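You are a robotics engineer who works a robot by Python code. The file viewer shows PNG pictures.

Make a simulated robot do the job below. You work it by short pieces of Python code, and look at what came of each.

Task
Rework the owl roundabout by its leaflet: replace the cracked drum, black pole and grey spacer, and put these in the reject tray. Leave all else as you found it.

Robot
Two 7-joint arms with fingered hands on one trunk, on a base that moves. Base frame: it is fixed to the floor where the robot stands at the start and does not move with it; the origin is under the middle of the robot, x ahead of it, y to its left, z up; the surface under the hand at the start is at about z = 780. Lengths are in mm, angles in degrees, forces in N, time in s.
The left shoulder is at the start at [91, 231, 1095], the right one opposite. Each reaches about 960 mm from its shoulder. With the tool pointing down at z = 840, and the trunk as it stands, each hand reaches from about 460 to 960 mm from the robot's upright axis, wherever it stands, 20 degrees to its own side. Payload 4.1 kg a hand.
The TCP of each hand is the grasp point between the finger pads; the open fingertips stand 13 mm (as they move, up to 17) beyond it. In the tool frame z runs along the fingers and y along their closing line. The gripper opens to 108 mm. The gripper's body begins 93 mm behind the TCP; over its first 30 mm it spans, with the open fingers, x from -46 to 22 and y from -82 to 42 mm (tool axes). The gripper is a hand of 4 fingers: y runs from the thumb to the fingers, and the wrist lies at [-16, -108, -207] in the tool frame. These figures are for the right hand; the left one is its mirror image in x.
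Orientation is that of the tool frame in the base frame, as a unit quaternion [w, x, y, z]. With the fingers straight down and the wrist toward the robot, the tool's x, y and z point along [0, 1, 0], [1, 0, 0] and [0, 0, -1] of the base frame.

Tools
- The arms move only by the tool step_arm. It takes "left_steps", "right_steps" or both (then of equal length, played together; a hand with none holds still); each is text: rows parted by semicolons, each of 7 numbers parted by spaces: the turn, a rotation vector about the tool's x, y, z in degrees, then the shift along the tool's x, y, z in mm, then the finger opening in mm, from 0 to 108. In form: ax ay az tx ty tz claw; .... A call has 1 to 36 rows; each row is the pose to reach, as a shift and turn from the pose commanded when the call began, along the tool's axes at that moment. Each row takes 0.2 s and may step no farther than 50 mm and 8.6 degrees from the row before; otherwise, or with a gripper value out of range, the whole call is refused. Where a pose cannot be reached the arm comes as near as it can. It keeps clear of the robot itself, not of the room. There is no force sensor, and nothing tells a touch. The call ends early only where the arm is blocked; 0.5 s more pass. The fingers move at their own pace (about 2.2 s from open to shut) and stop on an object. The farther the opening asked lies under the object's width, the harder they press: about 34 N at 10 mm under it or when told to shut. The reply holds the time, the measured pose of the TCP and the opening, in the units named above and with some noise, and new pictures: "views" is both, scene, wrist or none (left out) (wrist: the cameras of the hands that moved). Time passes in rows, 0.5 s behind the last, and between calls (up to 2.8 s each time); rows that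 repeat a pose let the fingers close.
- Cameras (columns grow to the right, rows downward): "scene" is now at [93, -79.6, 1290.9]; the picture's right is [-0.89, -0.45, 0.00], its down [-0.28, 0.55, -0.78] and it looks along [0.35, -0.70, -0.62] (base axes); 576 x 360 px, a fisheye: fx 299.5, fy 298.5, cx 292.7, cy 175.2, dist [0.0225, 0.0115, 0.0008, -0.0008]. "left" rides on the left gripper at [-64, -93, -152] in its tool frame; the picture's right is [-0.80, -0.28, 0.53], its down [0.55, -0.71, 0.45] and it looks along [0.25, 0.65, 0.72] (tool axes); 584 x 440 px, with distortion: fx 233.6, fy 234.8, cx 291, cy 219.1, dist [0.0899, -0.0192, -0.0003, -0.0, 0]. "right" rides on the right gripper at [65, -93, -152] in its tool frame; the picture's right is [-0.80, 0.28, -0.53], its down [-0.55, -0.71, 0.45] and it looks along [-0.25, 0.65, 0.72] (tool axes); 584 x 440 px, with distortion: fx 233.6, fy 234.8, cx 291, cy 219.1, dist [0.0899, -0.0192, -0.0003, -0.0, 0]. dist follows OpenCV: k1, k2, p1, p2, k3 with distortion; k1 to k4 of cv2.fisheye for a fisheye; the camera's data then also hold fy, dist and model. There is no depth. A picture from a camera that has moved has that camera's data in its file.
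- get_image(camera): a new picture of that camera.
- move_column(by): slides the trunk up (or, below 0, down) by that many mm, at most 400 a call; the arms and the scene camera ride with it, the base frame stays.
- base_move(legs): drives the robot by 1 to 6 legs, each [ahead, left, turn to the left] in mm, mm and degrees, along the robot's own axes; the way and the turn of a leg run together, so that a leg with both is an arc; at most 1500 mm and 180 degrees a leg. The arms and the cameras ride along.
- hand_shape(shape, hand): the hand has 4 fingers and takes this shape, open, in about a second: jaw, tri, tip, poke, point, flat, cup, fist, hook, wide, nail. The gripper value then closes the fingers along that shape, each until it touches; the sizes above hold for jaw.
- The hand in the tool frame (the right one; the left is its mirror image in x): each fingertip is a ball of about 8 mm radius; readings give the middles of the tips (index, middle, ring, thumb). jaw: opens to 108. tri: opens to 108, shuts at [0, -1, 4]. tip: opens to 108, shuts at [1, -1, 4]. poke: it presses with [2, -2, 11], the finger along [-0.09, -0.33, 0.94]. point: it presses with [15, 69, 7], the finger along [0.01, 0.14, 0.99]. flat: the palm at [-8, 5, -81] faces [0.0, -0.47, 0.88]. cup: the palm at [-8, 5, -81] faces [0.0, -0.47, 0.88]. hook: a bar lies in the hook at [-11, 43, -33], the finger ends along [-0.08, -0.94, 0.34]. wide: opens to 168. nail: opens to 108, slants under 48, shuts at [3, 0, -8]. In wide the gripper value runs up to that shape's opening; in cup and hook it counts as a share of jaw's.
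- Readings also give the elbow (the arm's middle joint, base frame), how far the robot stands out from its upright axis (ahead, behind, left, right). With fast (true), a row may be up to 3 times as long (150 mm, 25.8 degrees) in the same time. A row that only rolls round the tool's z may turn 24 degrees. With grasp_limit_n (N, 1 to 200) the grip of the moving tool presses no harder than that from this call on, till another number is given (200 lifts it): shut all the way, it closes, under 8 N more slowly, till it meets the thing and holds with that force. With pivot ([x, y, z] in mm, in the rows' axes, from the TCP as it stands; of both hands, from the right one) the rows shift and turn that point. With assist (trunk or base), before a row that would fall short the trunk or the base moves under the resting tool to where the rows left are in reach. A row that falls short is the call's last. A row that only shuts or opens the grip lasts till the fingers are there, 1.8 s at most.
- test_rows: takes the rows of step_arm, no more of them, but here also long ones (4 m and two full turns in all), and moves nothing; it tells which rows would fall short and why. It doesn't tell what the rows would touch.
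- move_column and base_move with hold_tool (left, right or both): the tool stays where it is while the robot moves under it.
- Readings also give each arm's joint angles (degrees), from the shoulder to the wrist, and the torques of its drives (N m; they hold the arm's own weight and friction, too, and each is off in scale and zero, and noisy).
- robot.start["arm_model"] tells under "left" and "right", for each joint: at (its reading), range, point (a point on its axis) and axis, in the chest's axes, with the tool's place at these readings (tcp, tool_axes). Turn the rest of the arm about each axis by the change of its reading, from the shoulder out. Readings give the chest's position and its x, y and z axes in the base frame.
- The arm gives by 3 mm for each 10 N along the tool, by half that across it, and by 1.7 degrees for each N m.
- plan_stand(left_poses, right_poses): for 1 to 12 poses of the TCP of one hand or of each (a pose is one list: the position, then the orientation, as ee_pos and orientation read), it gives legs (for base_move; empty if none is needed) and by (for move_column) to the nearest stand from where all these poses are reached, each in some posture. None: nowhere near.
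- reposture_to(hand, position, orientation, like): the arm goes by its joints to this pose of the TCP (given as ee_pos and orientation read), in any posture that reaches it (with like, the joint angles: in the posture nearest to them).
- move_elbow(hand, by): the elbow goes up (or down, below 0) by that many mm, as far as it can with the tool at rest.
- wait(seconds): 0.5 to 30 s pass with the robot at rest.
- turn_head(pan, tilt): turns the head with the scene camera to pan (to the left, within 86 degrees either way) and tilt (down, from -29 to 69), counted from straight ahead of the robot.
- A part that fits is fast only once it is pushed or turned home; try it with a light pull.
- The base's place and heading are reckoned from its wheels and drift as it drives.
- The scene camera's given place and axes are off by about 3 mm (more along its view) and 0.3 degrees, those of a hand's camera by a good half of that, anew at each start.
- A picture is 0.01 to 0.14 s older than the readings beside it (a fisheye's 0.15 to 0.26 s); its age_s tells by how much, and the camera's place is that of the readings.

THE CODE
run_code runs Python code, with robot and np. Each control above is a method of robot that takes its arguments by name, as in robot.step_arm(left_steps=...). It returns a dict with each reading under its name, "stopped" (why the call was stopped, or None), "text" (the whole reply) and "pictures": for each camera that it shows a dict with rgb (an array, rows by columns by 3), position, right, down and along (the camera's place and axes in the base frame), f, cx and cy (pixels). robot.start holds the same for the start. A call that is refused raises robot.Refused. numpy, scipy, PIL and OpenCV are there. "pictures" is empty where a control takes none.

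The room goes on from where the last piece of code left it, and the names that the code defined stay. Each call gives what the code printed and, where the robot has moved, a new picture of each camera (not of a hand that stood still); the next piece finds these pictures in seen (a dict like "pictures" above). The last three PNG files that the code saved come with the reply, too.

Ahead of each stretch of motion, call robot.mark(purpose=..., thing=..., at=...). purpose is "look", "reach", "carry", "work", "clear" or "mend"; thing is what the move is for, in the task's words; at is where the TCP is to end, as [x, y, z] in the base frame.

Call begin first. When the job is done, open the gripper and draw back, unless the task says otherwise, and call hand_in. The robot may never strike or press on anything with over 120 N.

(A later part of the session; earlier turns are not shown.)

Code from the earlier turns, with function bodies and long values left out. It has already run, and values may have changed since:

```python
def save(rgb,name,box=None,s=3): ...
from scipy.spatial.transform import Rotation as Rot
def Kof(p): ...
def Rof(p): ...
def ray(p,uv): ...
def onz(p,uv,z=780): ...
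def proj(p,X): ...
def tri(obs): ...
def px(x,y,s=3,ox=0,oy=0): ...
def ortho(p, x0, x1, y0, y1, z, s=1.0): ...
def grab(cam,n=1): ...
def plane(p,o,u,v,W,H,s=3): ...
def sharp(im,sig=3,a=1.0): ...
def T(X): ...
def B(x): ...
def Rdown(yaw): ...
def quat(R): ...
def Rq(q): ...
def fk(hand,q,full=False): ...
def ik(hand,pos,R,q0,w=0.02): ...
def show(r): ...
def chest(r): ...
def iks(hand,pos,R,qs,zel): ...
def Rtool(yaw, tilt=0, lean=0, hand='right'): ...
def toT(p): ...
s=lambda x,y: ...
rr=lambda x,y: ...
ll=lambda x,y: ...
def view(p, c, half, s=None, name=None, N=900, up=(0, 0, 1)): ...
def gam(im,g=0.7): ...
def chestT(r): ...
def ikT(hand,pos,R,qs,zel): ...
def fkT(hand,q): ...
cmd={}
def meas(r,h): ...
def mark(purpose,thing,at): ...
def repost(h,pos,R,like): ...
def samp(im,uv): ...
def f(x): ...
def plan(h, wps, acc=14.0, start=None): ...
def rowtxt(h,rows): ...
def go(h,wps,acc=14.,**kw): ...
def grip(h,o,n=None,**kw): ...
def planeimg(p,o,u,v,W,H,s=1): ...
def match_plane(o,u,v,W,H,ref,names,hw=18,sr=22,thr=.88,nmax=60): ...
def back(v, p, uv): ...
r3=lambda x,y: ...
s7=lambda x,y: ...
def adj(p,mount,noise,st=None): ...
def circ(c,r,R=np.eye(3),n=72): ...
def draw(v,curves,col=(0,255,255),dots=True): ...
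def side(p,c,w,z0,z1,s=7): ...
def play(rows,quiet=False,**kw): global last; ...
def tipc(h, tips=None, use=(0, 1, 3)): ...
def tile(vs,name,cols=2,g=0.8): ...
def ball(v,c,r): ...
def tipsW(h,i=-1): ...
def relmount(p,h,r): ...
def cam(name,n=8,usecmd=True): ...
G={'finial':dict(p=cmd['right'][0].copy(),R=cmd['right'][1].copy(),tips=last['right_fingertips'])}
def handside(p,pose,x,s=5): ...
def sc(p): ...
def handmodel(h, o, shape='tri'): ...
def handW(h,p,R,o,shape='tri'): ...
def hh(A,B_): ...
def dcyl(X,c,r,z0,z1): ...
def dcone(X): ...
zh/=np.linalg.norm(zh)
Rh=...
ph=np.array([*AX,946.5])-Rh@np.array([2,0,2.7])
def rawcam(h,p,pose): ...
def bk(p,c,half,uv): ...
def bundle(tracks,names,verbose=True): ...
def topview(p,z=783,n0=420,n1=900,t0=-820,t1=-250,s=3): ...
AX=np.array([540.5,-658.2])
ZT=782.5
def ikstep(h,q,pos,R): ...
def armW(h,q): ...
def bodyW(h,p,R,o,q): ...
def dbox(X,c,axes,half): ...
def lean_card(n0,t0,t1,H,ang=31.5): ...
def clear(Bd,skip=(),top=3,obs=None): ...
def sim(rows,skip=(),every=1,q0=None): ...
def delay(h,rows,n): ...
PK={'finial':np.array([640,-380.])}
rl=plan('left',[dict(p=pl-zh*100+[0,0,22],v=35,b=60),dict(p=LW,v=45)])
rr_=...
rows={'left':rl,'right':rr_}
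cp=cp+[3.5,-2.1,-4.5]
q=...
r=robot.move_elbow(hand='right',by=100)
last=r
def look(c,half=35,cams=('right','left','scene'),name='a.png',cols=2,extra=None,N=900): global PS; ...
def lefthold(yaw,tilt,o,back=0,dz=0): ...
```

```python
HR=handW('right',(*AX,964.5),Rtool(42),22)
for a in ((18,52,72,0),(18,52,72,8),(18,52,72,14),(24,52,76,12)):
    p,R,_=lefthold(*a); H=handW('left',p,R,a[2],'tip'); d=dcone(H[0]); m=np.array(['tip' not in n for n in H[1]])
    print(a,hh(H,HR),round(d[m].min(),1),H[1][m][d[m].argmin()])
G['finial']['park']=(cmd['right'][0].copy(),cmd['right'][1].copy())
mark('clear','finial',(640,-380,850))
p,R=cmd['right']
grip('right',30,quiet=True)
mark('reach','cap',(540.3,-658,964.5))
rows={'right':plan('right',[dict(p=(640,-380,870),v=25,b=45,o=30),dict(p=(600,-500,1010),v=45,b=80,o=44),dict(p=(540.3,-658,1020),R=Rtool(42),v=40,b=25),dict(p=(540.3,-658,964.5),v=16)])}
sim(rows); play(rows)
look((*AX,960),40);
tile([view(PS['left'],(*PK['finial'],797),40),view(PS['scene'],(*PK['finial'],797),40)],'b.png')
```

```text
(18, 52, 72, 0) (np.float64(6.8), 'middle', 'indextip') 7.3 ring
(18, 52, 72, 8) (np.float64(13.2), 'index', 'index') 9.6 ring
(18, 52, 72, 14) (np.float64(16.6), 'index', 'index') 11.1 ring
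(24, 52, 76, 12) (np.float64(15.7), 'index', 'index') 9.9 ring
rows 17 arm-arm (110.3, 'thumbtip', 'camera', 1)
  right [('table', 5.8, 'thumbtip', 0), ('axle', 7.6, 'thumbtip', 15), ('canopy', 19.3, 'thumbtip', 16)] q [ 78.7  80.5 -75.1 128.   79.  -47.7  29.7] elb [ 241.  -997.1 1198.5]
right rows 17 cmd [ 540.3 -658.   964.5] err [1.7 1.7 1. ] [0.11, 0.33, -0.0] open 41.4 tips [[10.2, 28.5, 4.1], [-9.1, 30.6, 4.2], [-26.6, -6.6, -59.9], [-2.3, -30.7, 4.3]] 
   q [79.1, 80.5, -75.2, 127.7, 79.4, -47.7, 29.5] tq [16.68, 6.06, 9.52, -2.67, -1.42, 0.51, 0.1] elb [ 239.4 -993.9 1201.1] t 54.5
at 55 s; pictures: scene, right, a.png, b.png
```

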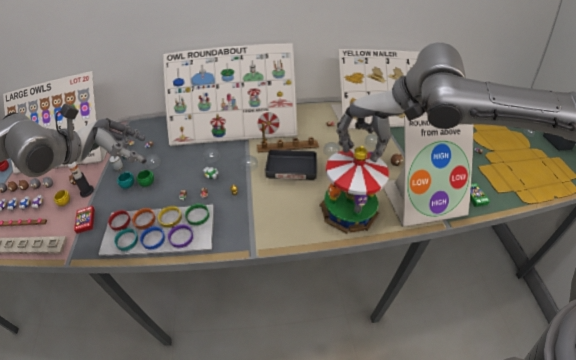

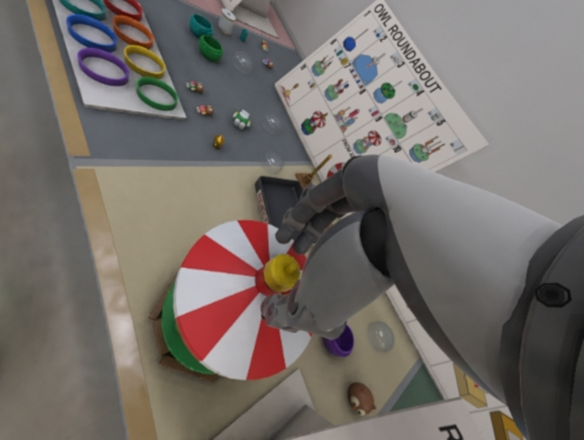

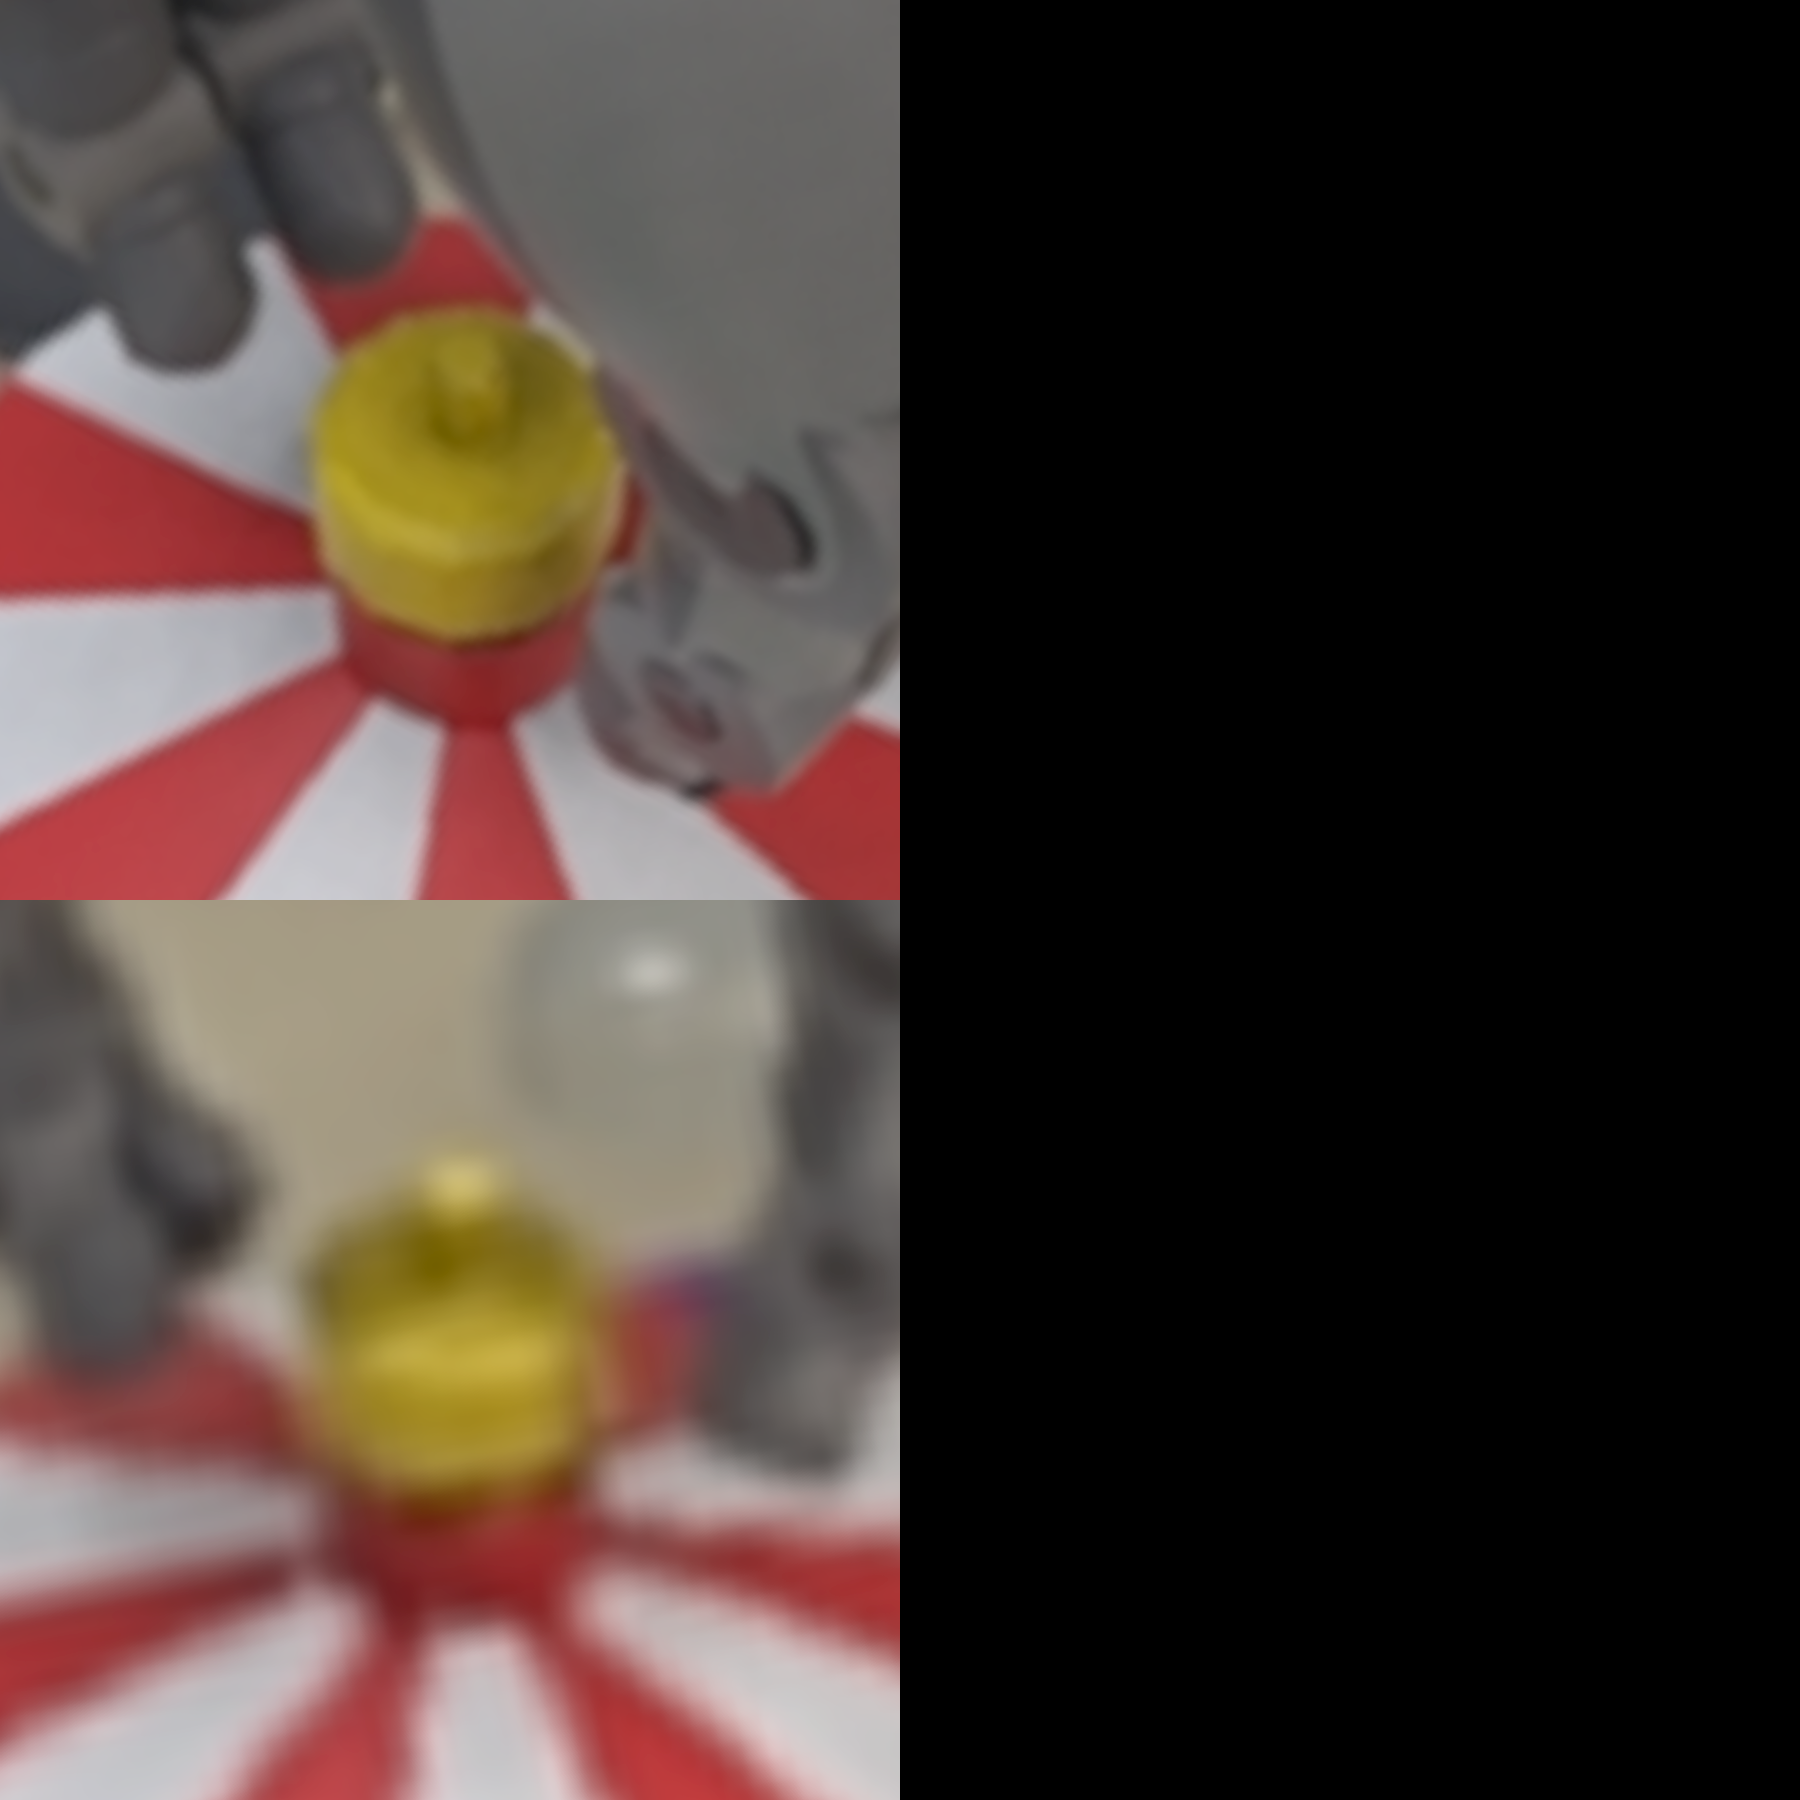

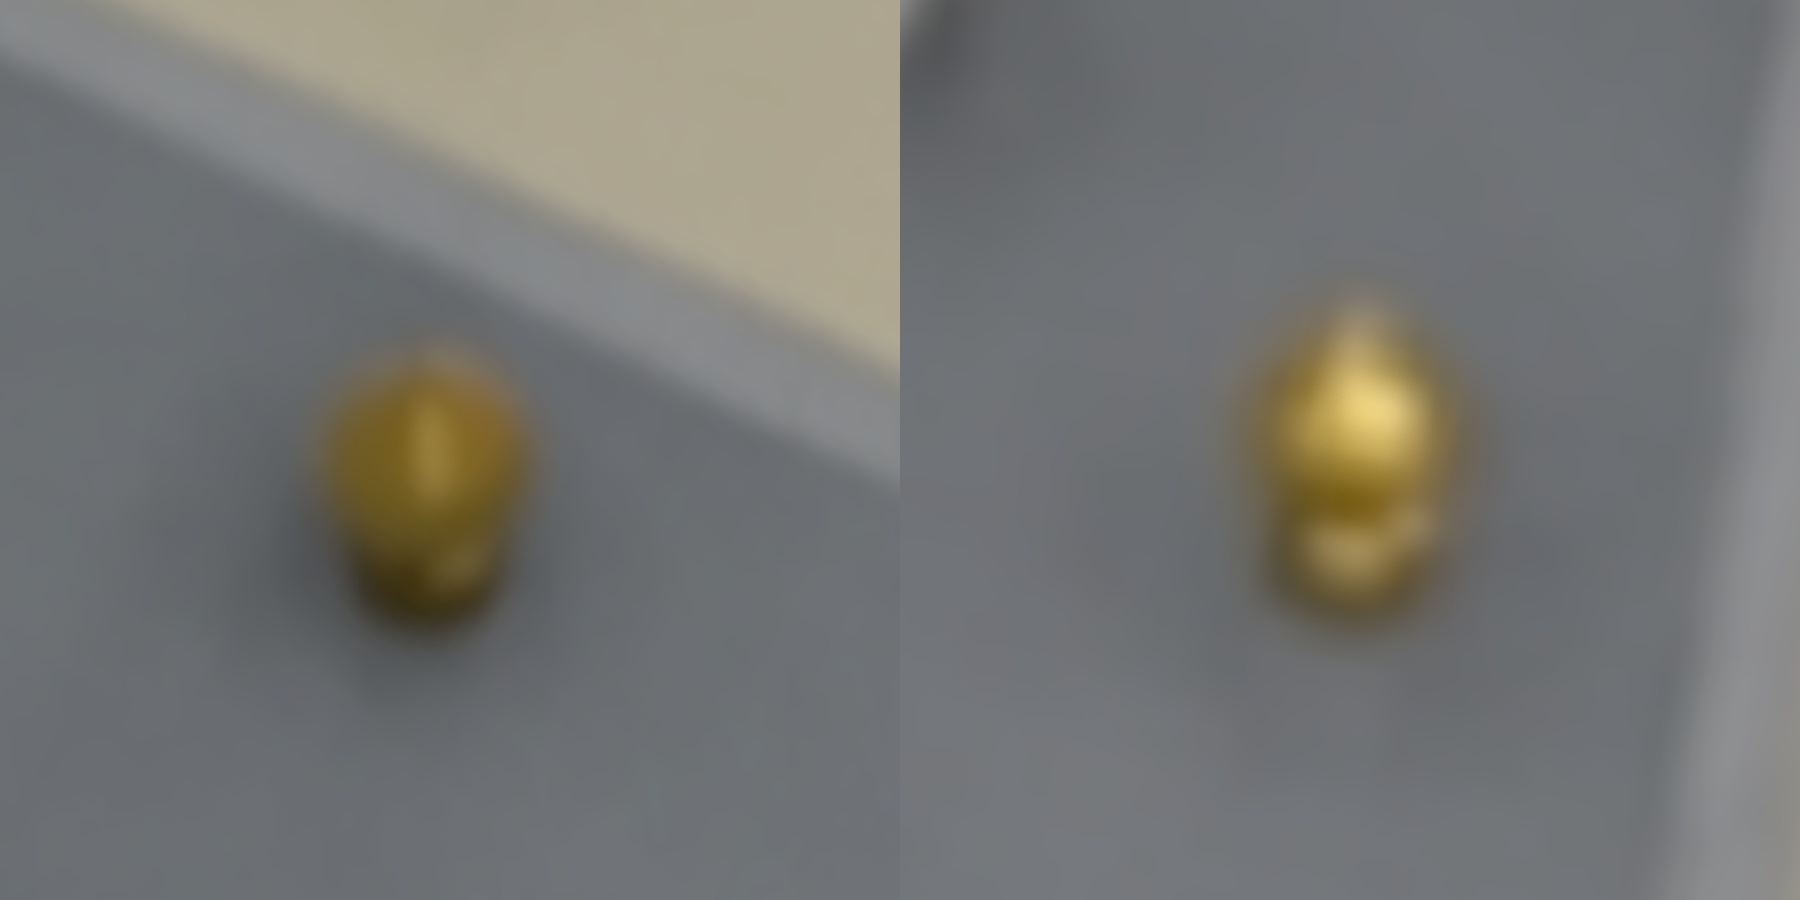

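```python
vl=view(PS['left'],(*PK['finial'],797),40); vs=view(PS['scene'],(*PK['finial'],797),40)
print(tri([(vl,(427,455)),(vs,(453,432))]))
cmd['left']=(cmd['left'][0]+[-0.3,0.2,0.3],cmd['left'][1])
pH,RH,zh=lefthold(18,52,72,10); print(pH)
mark('reach','canopy (to hold the roundabout down)',pH)
rl=plan('left',[dict(p=pH-zh*110+[0,0,28],R=RH,o=72,v=45,b=70),dict(p=pH+[0,0,8],v=18,b=6),dict(p=pH-[0,0,2.5],v=4)])
p,R=cmd['right']; rr_=[(p+[-1.0,-1.4,-0.8],R,44),(p+[-1.0,-1.4,-0.8],R,0)]
rows={'left':rl,'right':rr_}
sim({'left':rl,'right':[(rr_[0][0],R,22)]})
play(rows,grasp_limit_n=6); print(tipc('right'))
look((*AX,955),60,cams=('right','left'));
```

```text
(array([ 642.4, -379.6,  796.1]), [[-2.1, -7.4], [-4.4, 6.4]])
[ 537.3 -647.8  937.6]
rows 17 arm-arm (14.3, 'index', 'index', 14)
  left [('canopy', -3.1, 'thumbtip', 16), ('axle', 23.0, 'thumbtip', 15)] q [  78.8   22.4  -66.7  104.5 -151.8   73.5  -42.1] elb [ 424.3 -182.1 1070.9]
  right [('axle', -1.8, 'thumbtip', 0), ('canopy', 15.3, 'thumbtip', 0)] q [ 78.7  80.8 -75.3 128.2  79.  -47.4  29.7] elb [ 239.6 -997.9 1198.9]
left rows 17 cmd [ 537.3 -647.8  935.1] err [ 0.7 -3.5  2.1] [0.09, -0.14, 0.19] open 69.1 tips [[-0.5, 41.2, 6.0], [9.9, -4.0, -57.7], [26.7, -6.7, -65.4], [4.9, -40.1, 2.6]] 
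   q [78.1, 21.7, -65.8, 104.3, -152.7, 74.3, -42.8] tq [18.58, 2.69, 6.0, 1.04, 0.48, 0.19, -0.16] elb [ 421.  -185.4 1066.9] t 59.1
right rows 17 cmd [ 539.3 -659.4  963.7] err [1.9 0.8 0.1] [0.22, 0.29, -0.16] open 19.6 tips [[8.5, 15.3, 3.8], [-9.2, 17.7, 3.8], [-26.5, -6.6, -69.1], [-0.4, -15.1, 2.2]] 
   q [78.5, 80.6, -75.0, 128.0, 78.9, -47.6, 29.7] tq [16.67, 6.4, 9.27, -2.23, -1.43, 0.39, -0.06] elb [ 232.9 -994.6 1201. ] t 59.1
(array([ 3. , -0.4]), np.float64(9.172906280301657), np.float64(-3.266666666666666))
at 59 s; pictures: scene, right, left, a.png
```

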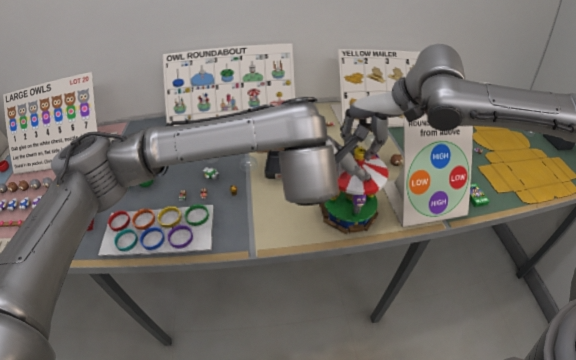

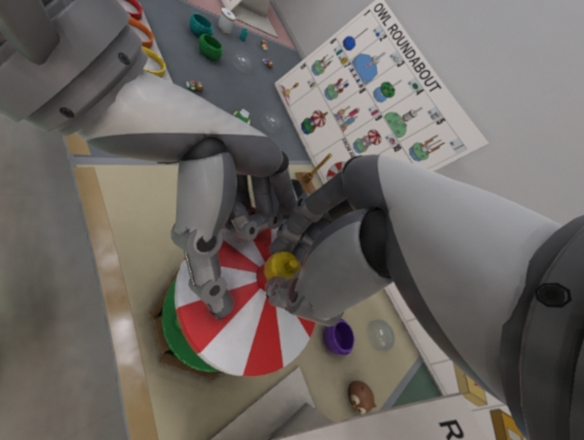

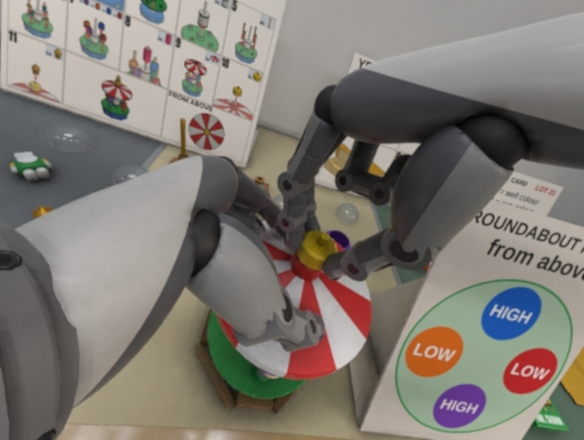

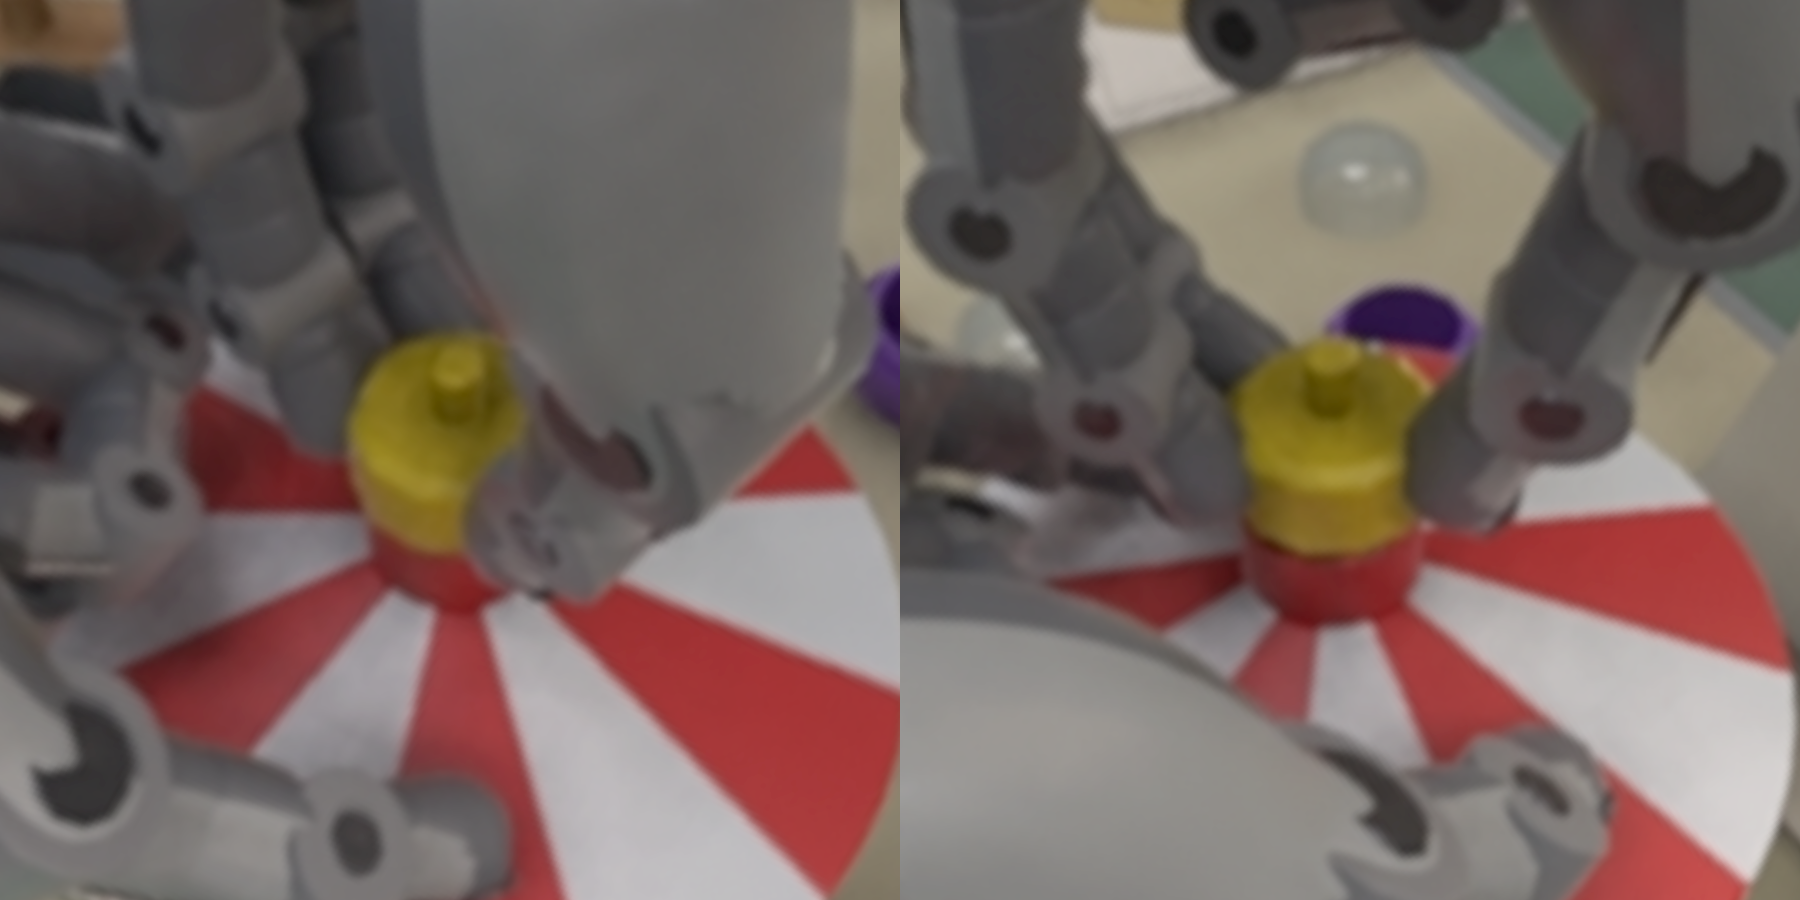

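```python
G['cap']=dict(p=cmd['right'][0].copy(),R=cmd['right'][1].copy(),tips=last['right_fingertips'],pics=PS)
p,R=cmd['right']
mark('work','cap',p+[0,0,10])
rows=[(p,R,0)]+plan('right',[dict(p=p+[0,0,10],v=2.5)])
play({'right':rows},grasp_limit_n=13); print(tipc('right'))
print(last['left_joint torques'],meas(last,'left')[0]-cmd['left'][0],last['left_fingertips'])
look((*AX,955),60,cams=('right','left'));
```

```text
right rows 6 cmd [ 539.3 -659.4  973.7] err [1.  1.1 2. ] [0.29, -0.22, 0.1] open 12.6 tips [[7.8, 8.4, 3.1], [-10.6, 13.9, 3.8], [-27.0, -5.1, -70.9], [1.3, -4.7, -0.1]] 
   q [79.4, 80.9, -74.4, 128.1, 80.1, -48.3, 29.2] tq [15.83, 8.18, 8.4, -3.34, -1.53, -0.36, -0.06] elb [ 235.3 -993.7 1204.9] t 61.2
(array([6.2, 1.5]), np.float64(3.202223207352924), np.float64(-2.266666666666666))
[19.34, 2.52, 6.34, 1.98, 0.16, 0.15, -0.01] [ 0.5 -3.2  1.9] [[-1.0, 42.6, 5.1], [9.5, -4.9, -55.0], [26.9, -6.9, -64.5], [3.8, -41.1, 3.0]]
at 61 s; pictures: scene, right, left, a.png
```

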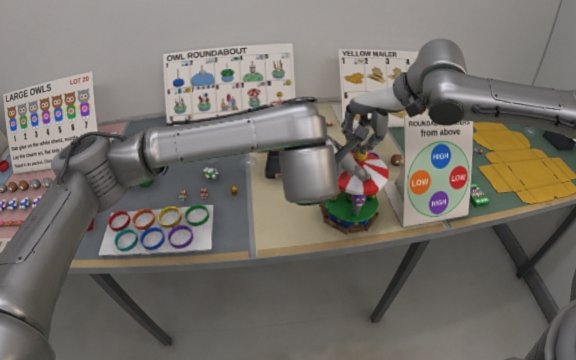

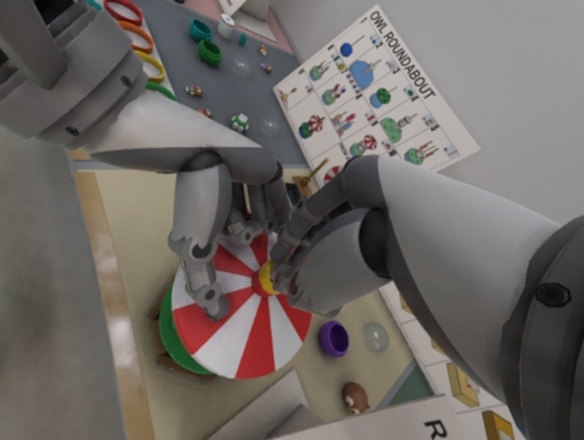

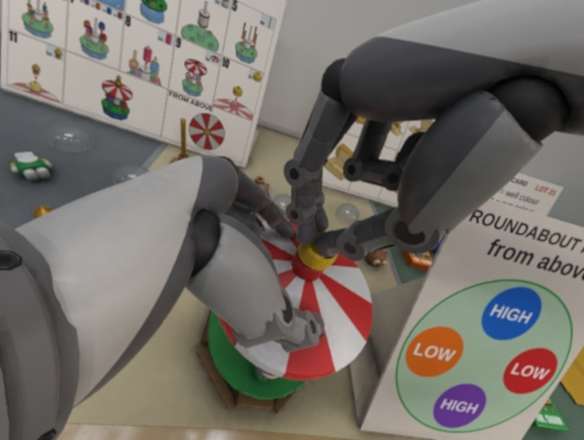

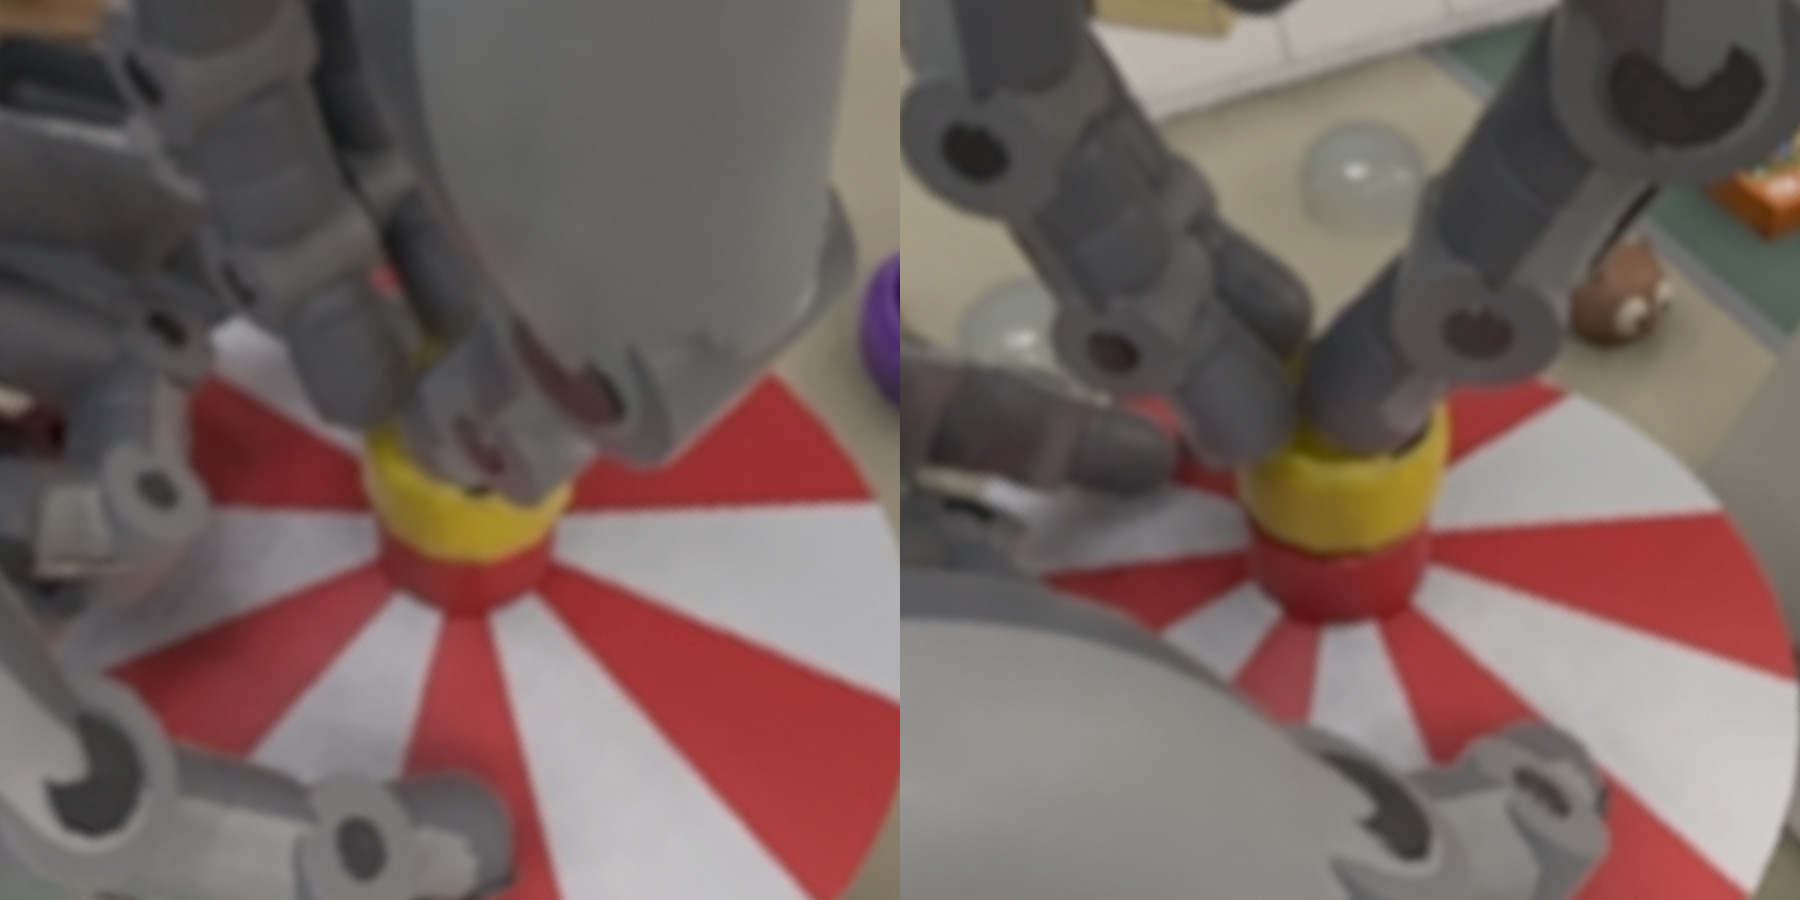

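```python
p,R=cmd['right']; pc=np.array([539.6,-659.3,961.0])
mark('mend','cap',pc)
rows=[(p+[0,0,1],R,34),(p+[0,0,1],R,34),(p+[0,0,1],R,34)]+plan('right',[dict(p=pc,o=34,v=6)],start=(p+[0,0,1],R))
print(hh(handW('right',pc,R,34),handW('left',*cmd['left'],72,'tip')))
play({'right':rows})
Pa=look((*AX,955),45,cams=('right','left'))
grip('right',0,26); print(tipc('right'))
Pb=look((*AX,955),45,cams=('right','left'))
tile([view(P_[k],(*AX,955),45) for P_ in (Pa,Pb) for k in ('right','left')],'a.png')
```

```text
(np.float64(9.3), 'index', 'index')
right rows 6 cmd [ 539.6 -659.3  961. ] err [-0.2  0.7 -0.8] [-0.07, 0.14, -0.0] open 31.9 tips [[9.5, 25.1, 4.6], [-9.9, 25.1, 5.1], [-27.4, -8.7, -60.4], [-1.8, -24.9, 4.7]] 
   q [77.9, 80.5, -74.9, 128.4, 77.9, -47.7, 30.1] tq [16.53, 6.78, 9.46, -2.12, -1.35, 0.56, 0.08] elb [ 235.5 -996.5 1202.7] t 62.9
right rows 1 cmd [ 539.6 -659.3  961. ] err [-0.4 -0.9  0.6] [0.0, 0.0, -0.0] open 15.6 tips [[9.0, 13.2, 3.2], [-9.6, 15.6, 3.1], [-28.2, -7.1, -63.1], [0.6, -13.3, 1.9]] 
   q [77.8, 80.6, -74.9, 128.3, 77.8, -47.6, 30.1] tq [16.02, 5.47, 9.48, -1.93, -1.33, 0.83, 0.09] elb [ 235.5 -996.5 1202.7] t 64.2
(array([ 2.8, -0. ]), np.float64(7.571388782420483), np.float64(-2.733333333333333))
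at 64 s; pictures: scene, right, a.png
```

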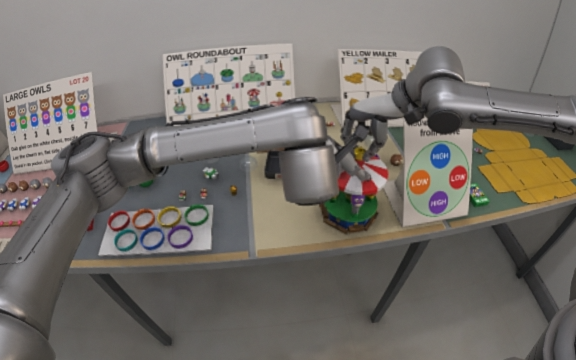

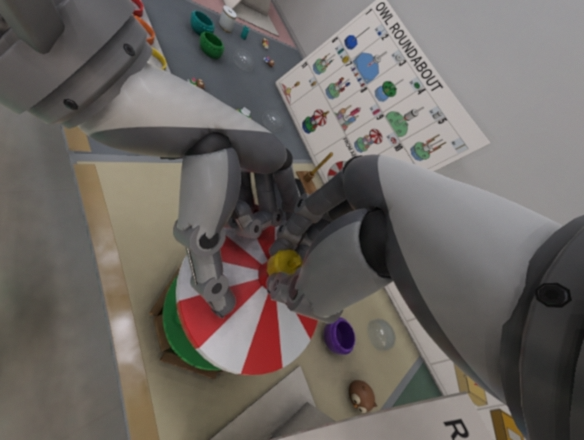

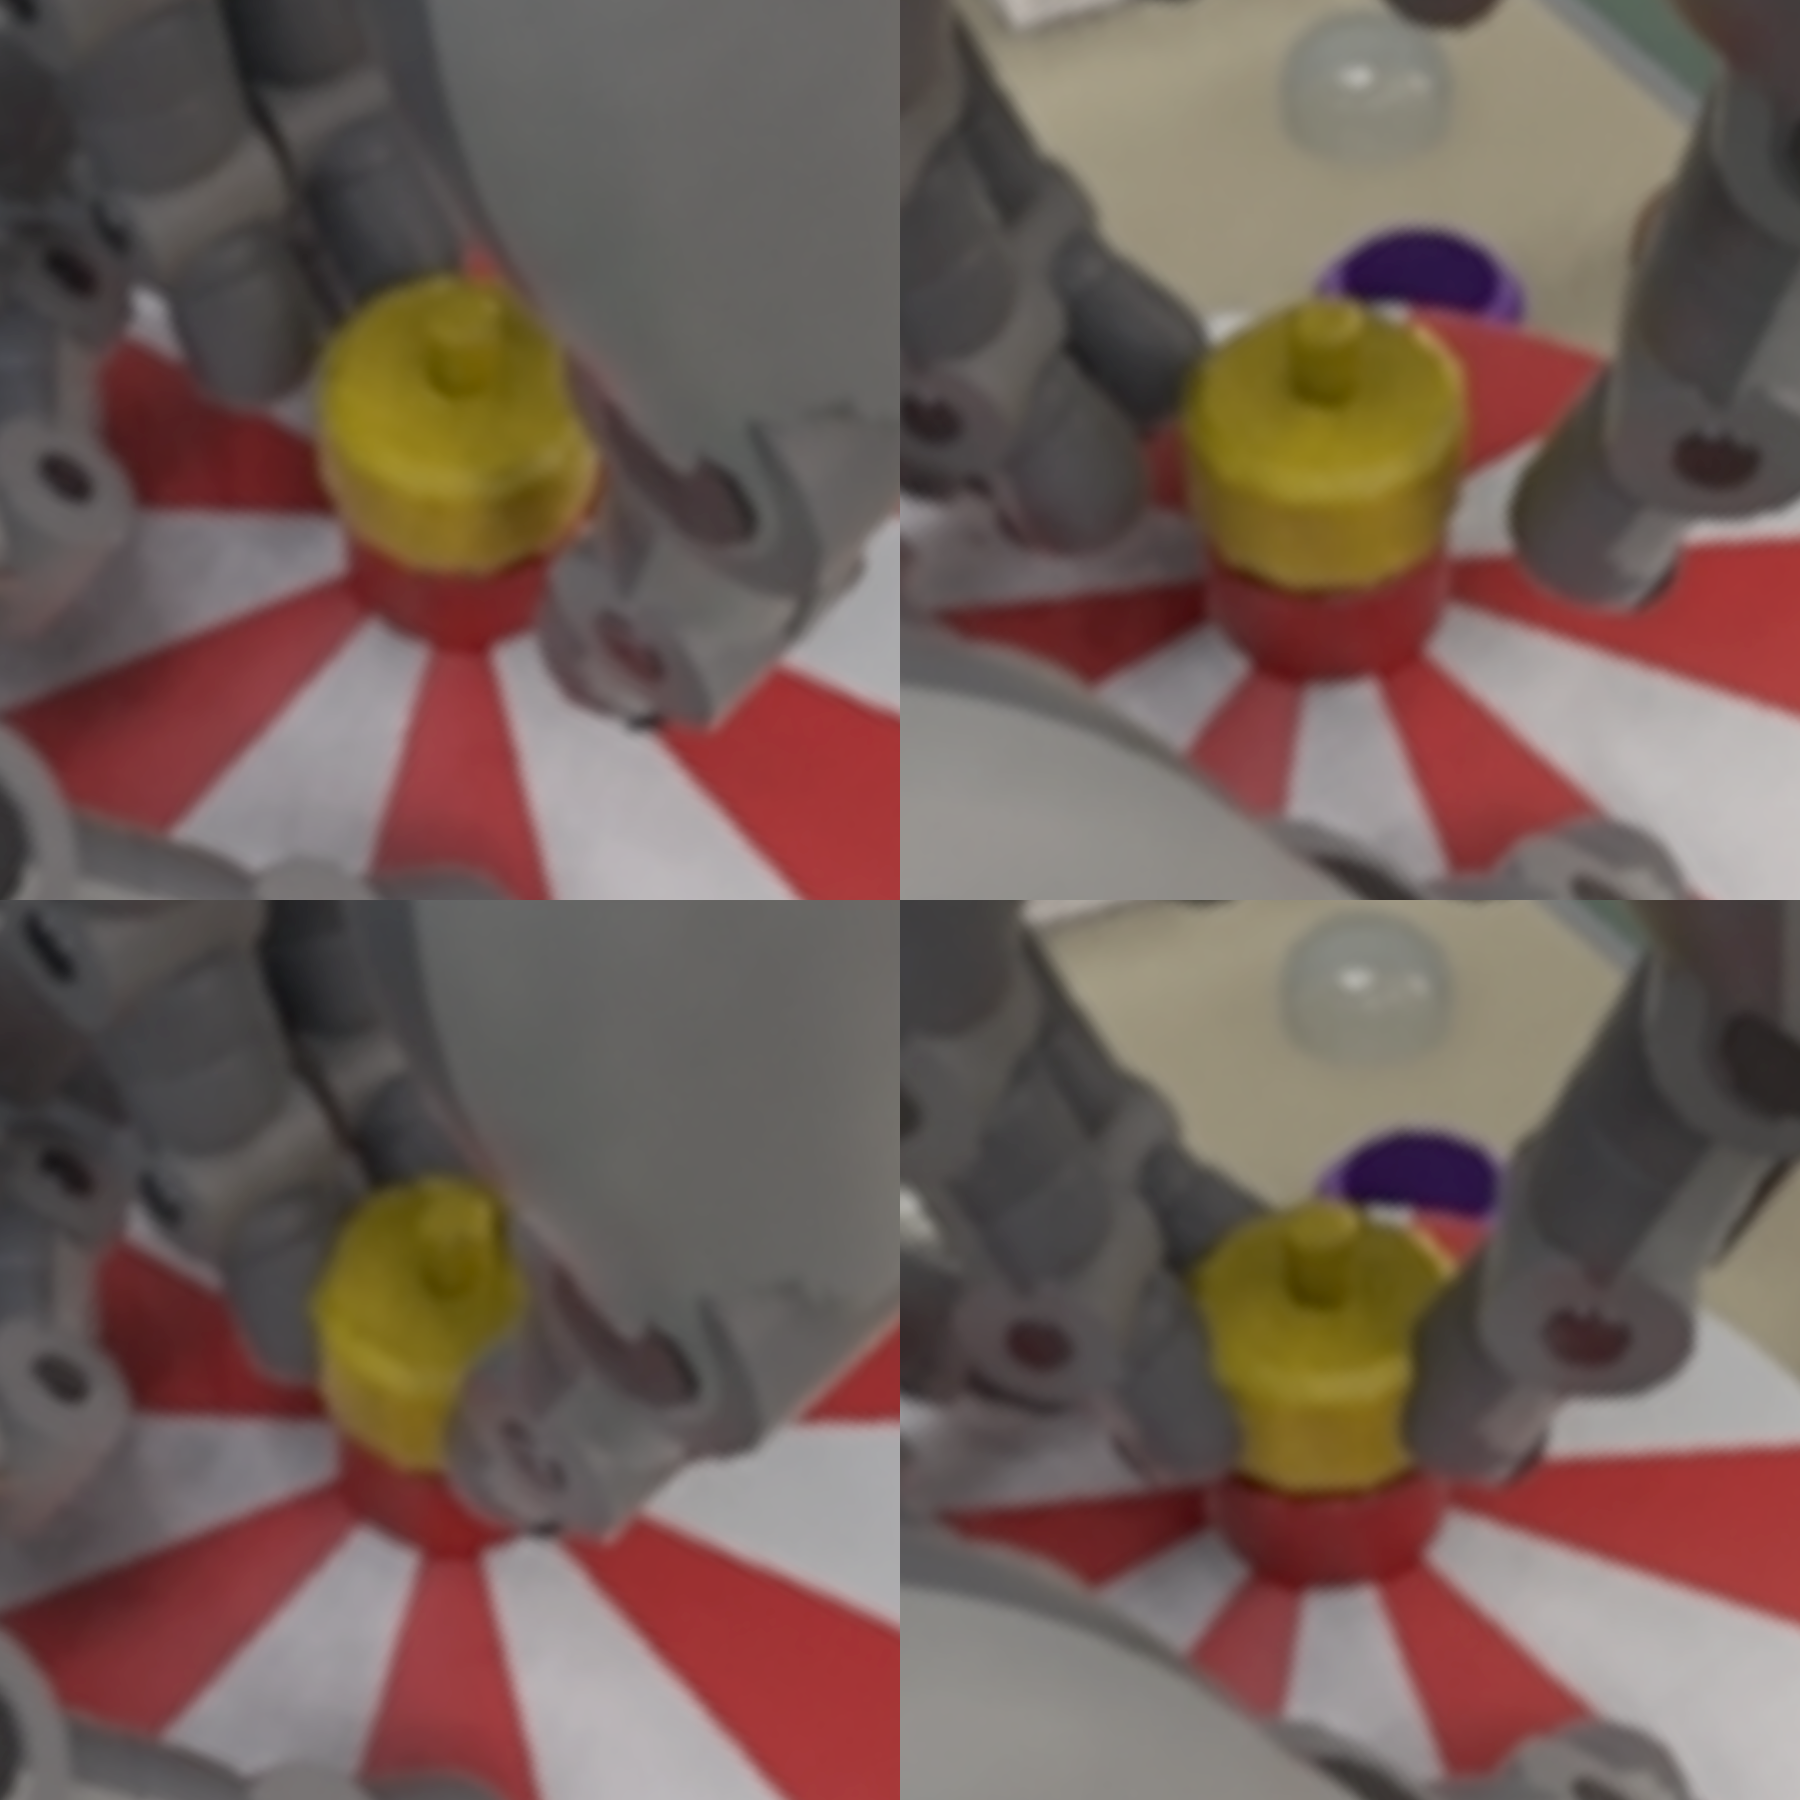

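```python
p,R=cmd['right']; G['cap'].update(p=p.copy())
mark('work','cap',p+[0,0,7])
play({'right':[(p+[0,0,3.5],R,0),(p+[0,0,7],R,0)]}); print(tipc('right'))
print(last['left_joint torques'],meas(last,'left')[0]-cmd['left'][0],last['left_fingertips'])
Pc=look((*AX,955),45,cams=('right','left'))
tile([view(P_[k],(*AX,955),45) for P_ in (Pb,Pc) for k in ('right','left')],'a.png')
```

```text
right rows 2 cmd [ 539.6 -659.3  968. ] err [-1.1 -0.4 -5.4] [0.07, 0.22, 0.1] open 13.5 tips [[10.2, 11.8, 4.3], [-11.2, 15.3, 2.9], [-26.8, -4.2, -71.2], [0.7, -12.7, 1.9]] 
   q [78.2, 80.7, -74.7, 128.4, 78.6, -47.9, 29.8] tq [22.75, 8.59, 14.54, -2.72, -2.5, 1.84, 0.11] elb [ 236.8 -999.2 1198.7] t 65.2
(array([3.4, 0. ]), np.float64(7.546333328004197), np.float64(-3.0333333333333328))
[18.04, 3.36, 5.36, 1.91, 0.72, 0.15, -0.17] [ 0.5 -2.9  2.4] [[-2.7, 42.9, 5.4], [9.1, -3.4, -54.7], [27.1, -7.4, -64.2], [3.7, -42.4, 3.3]]
at 65 s; pictures: scene, a.png
```

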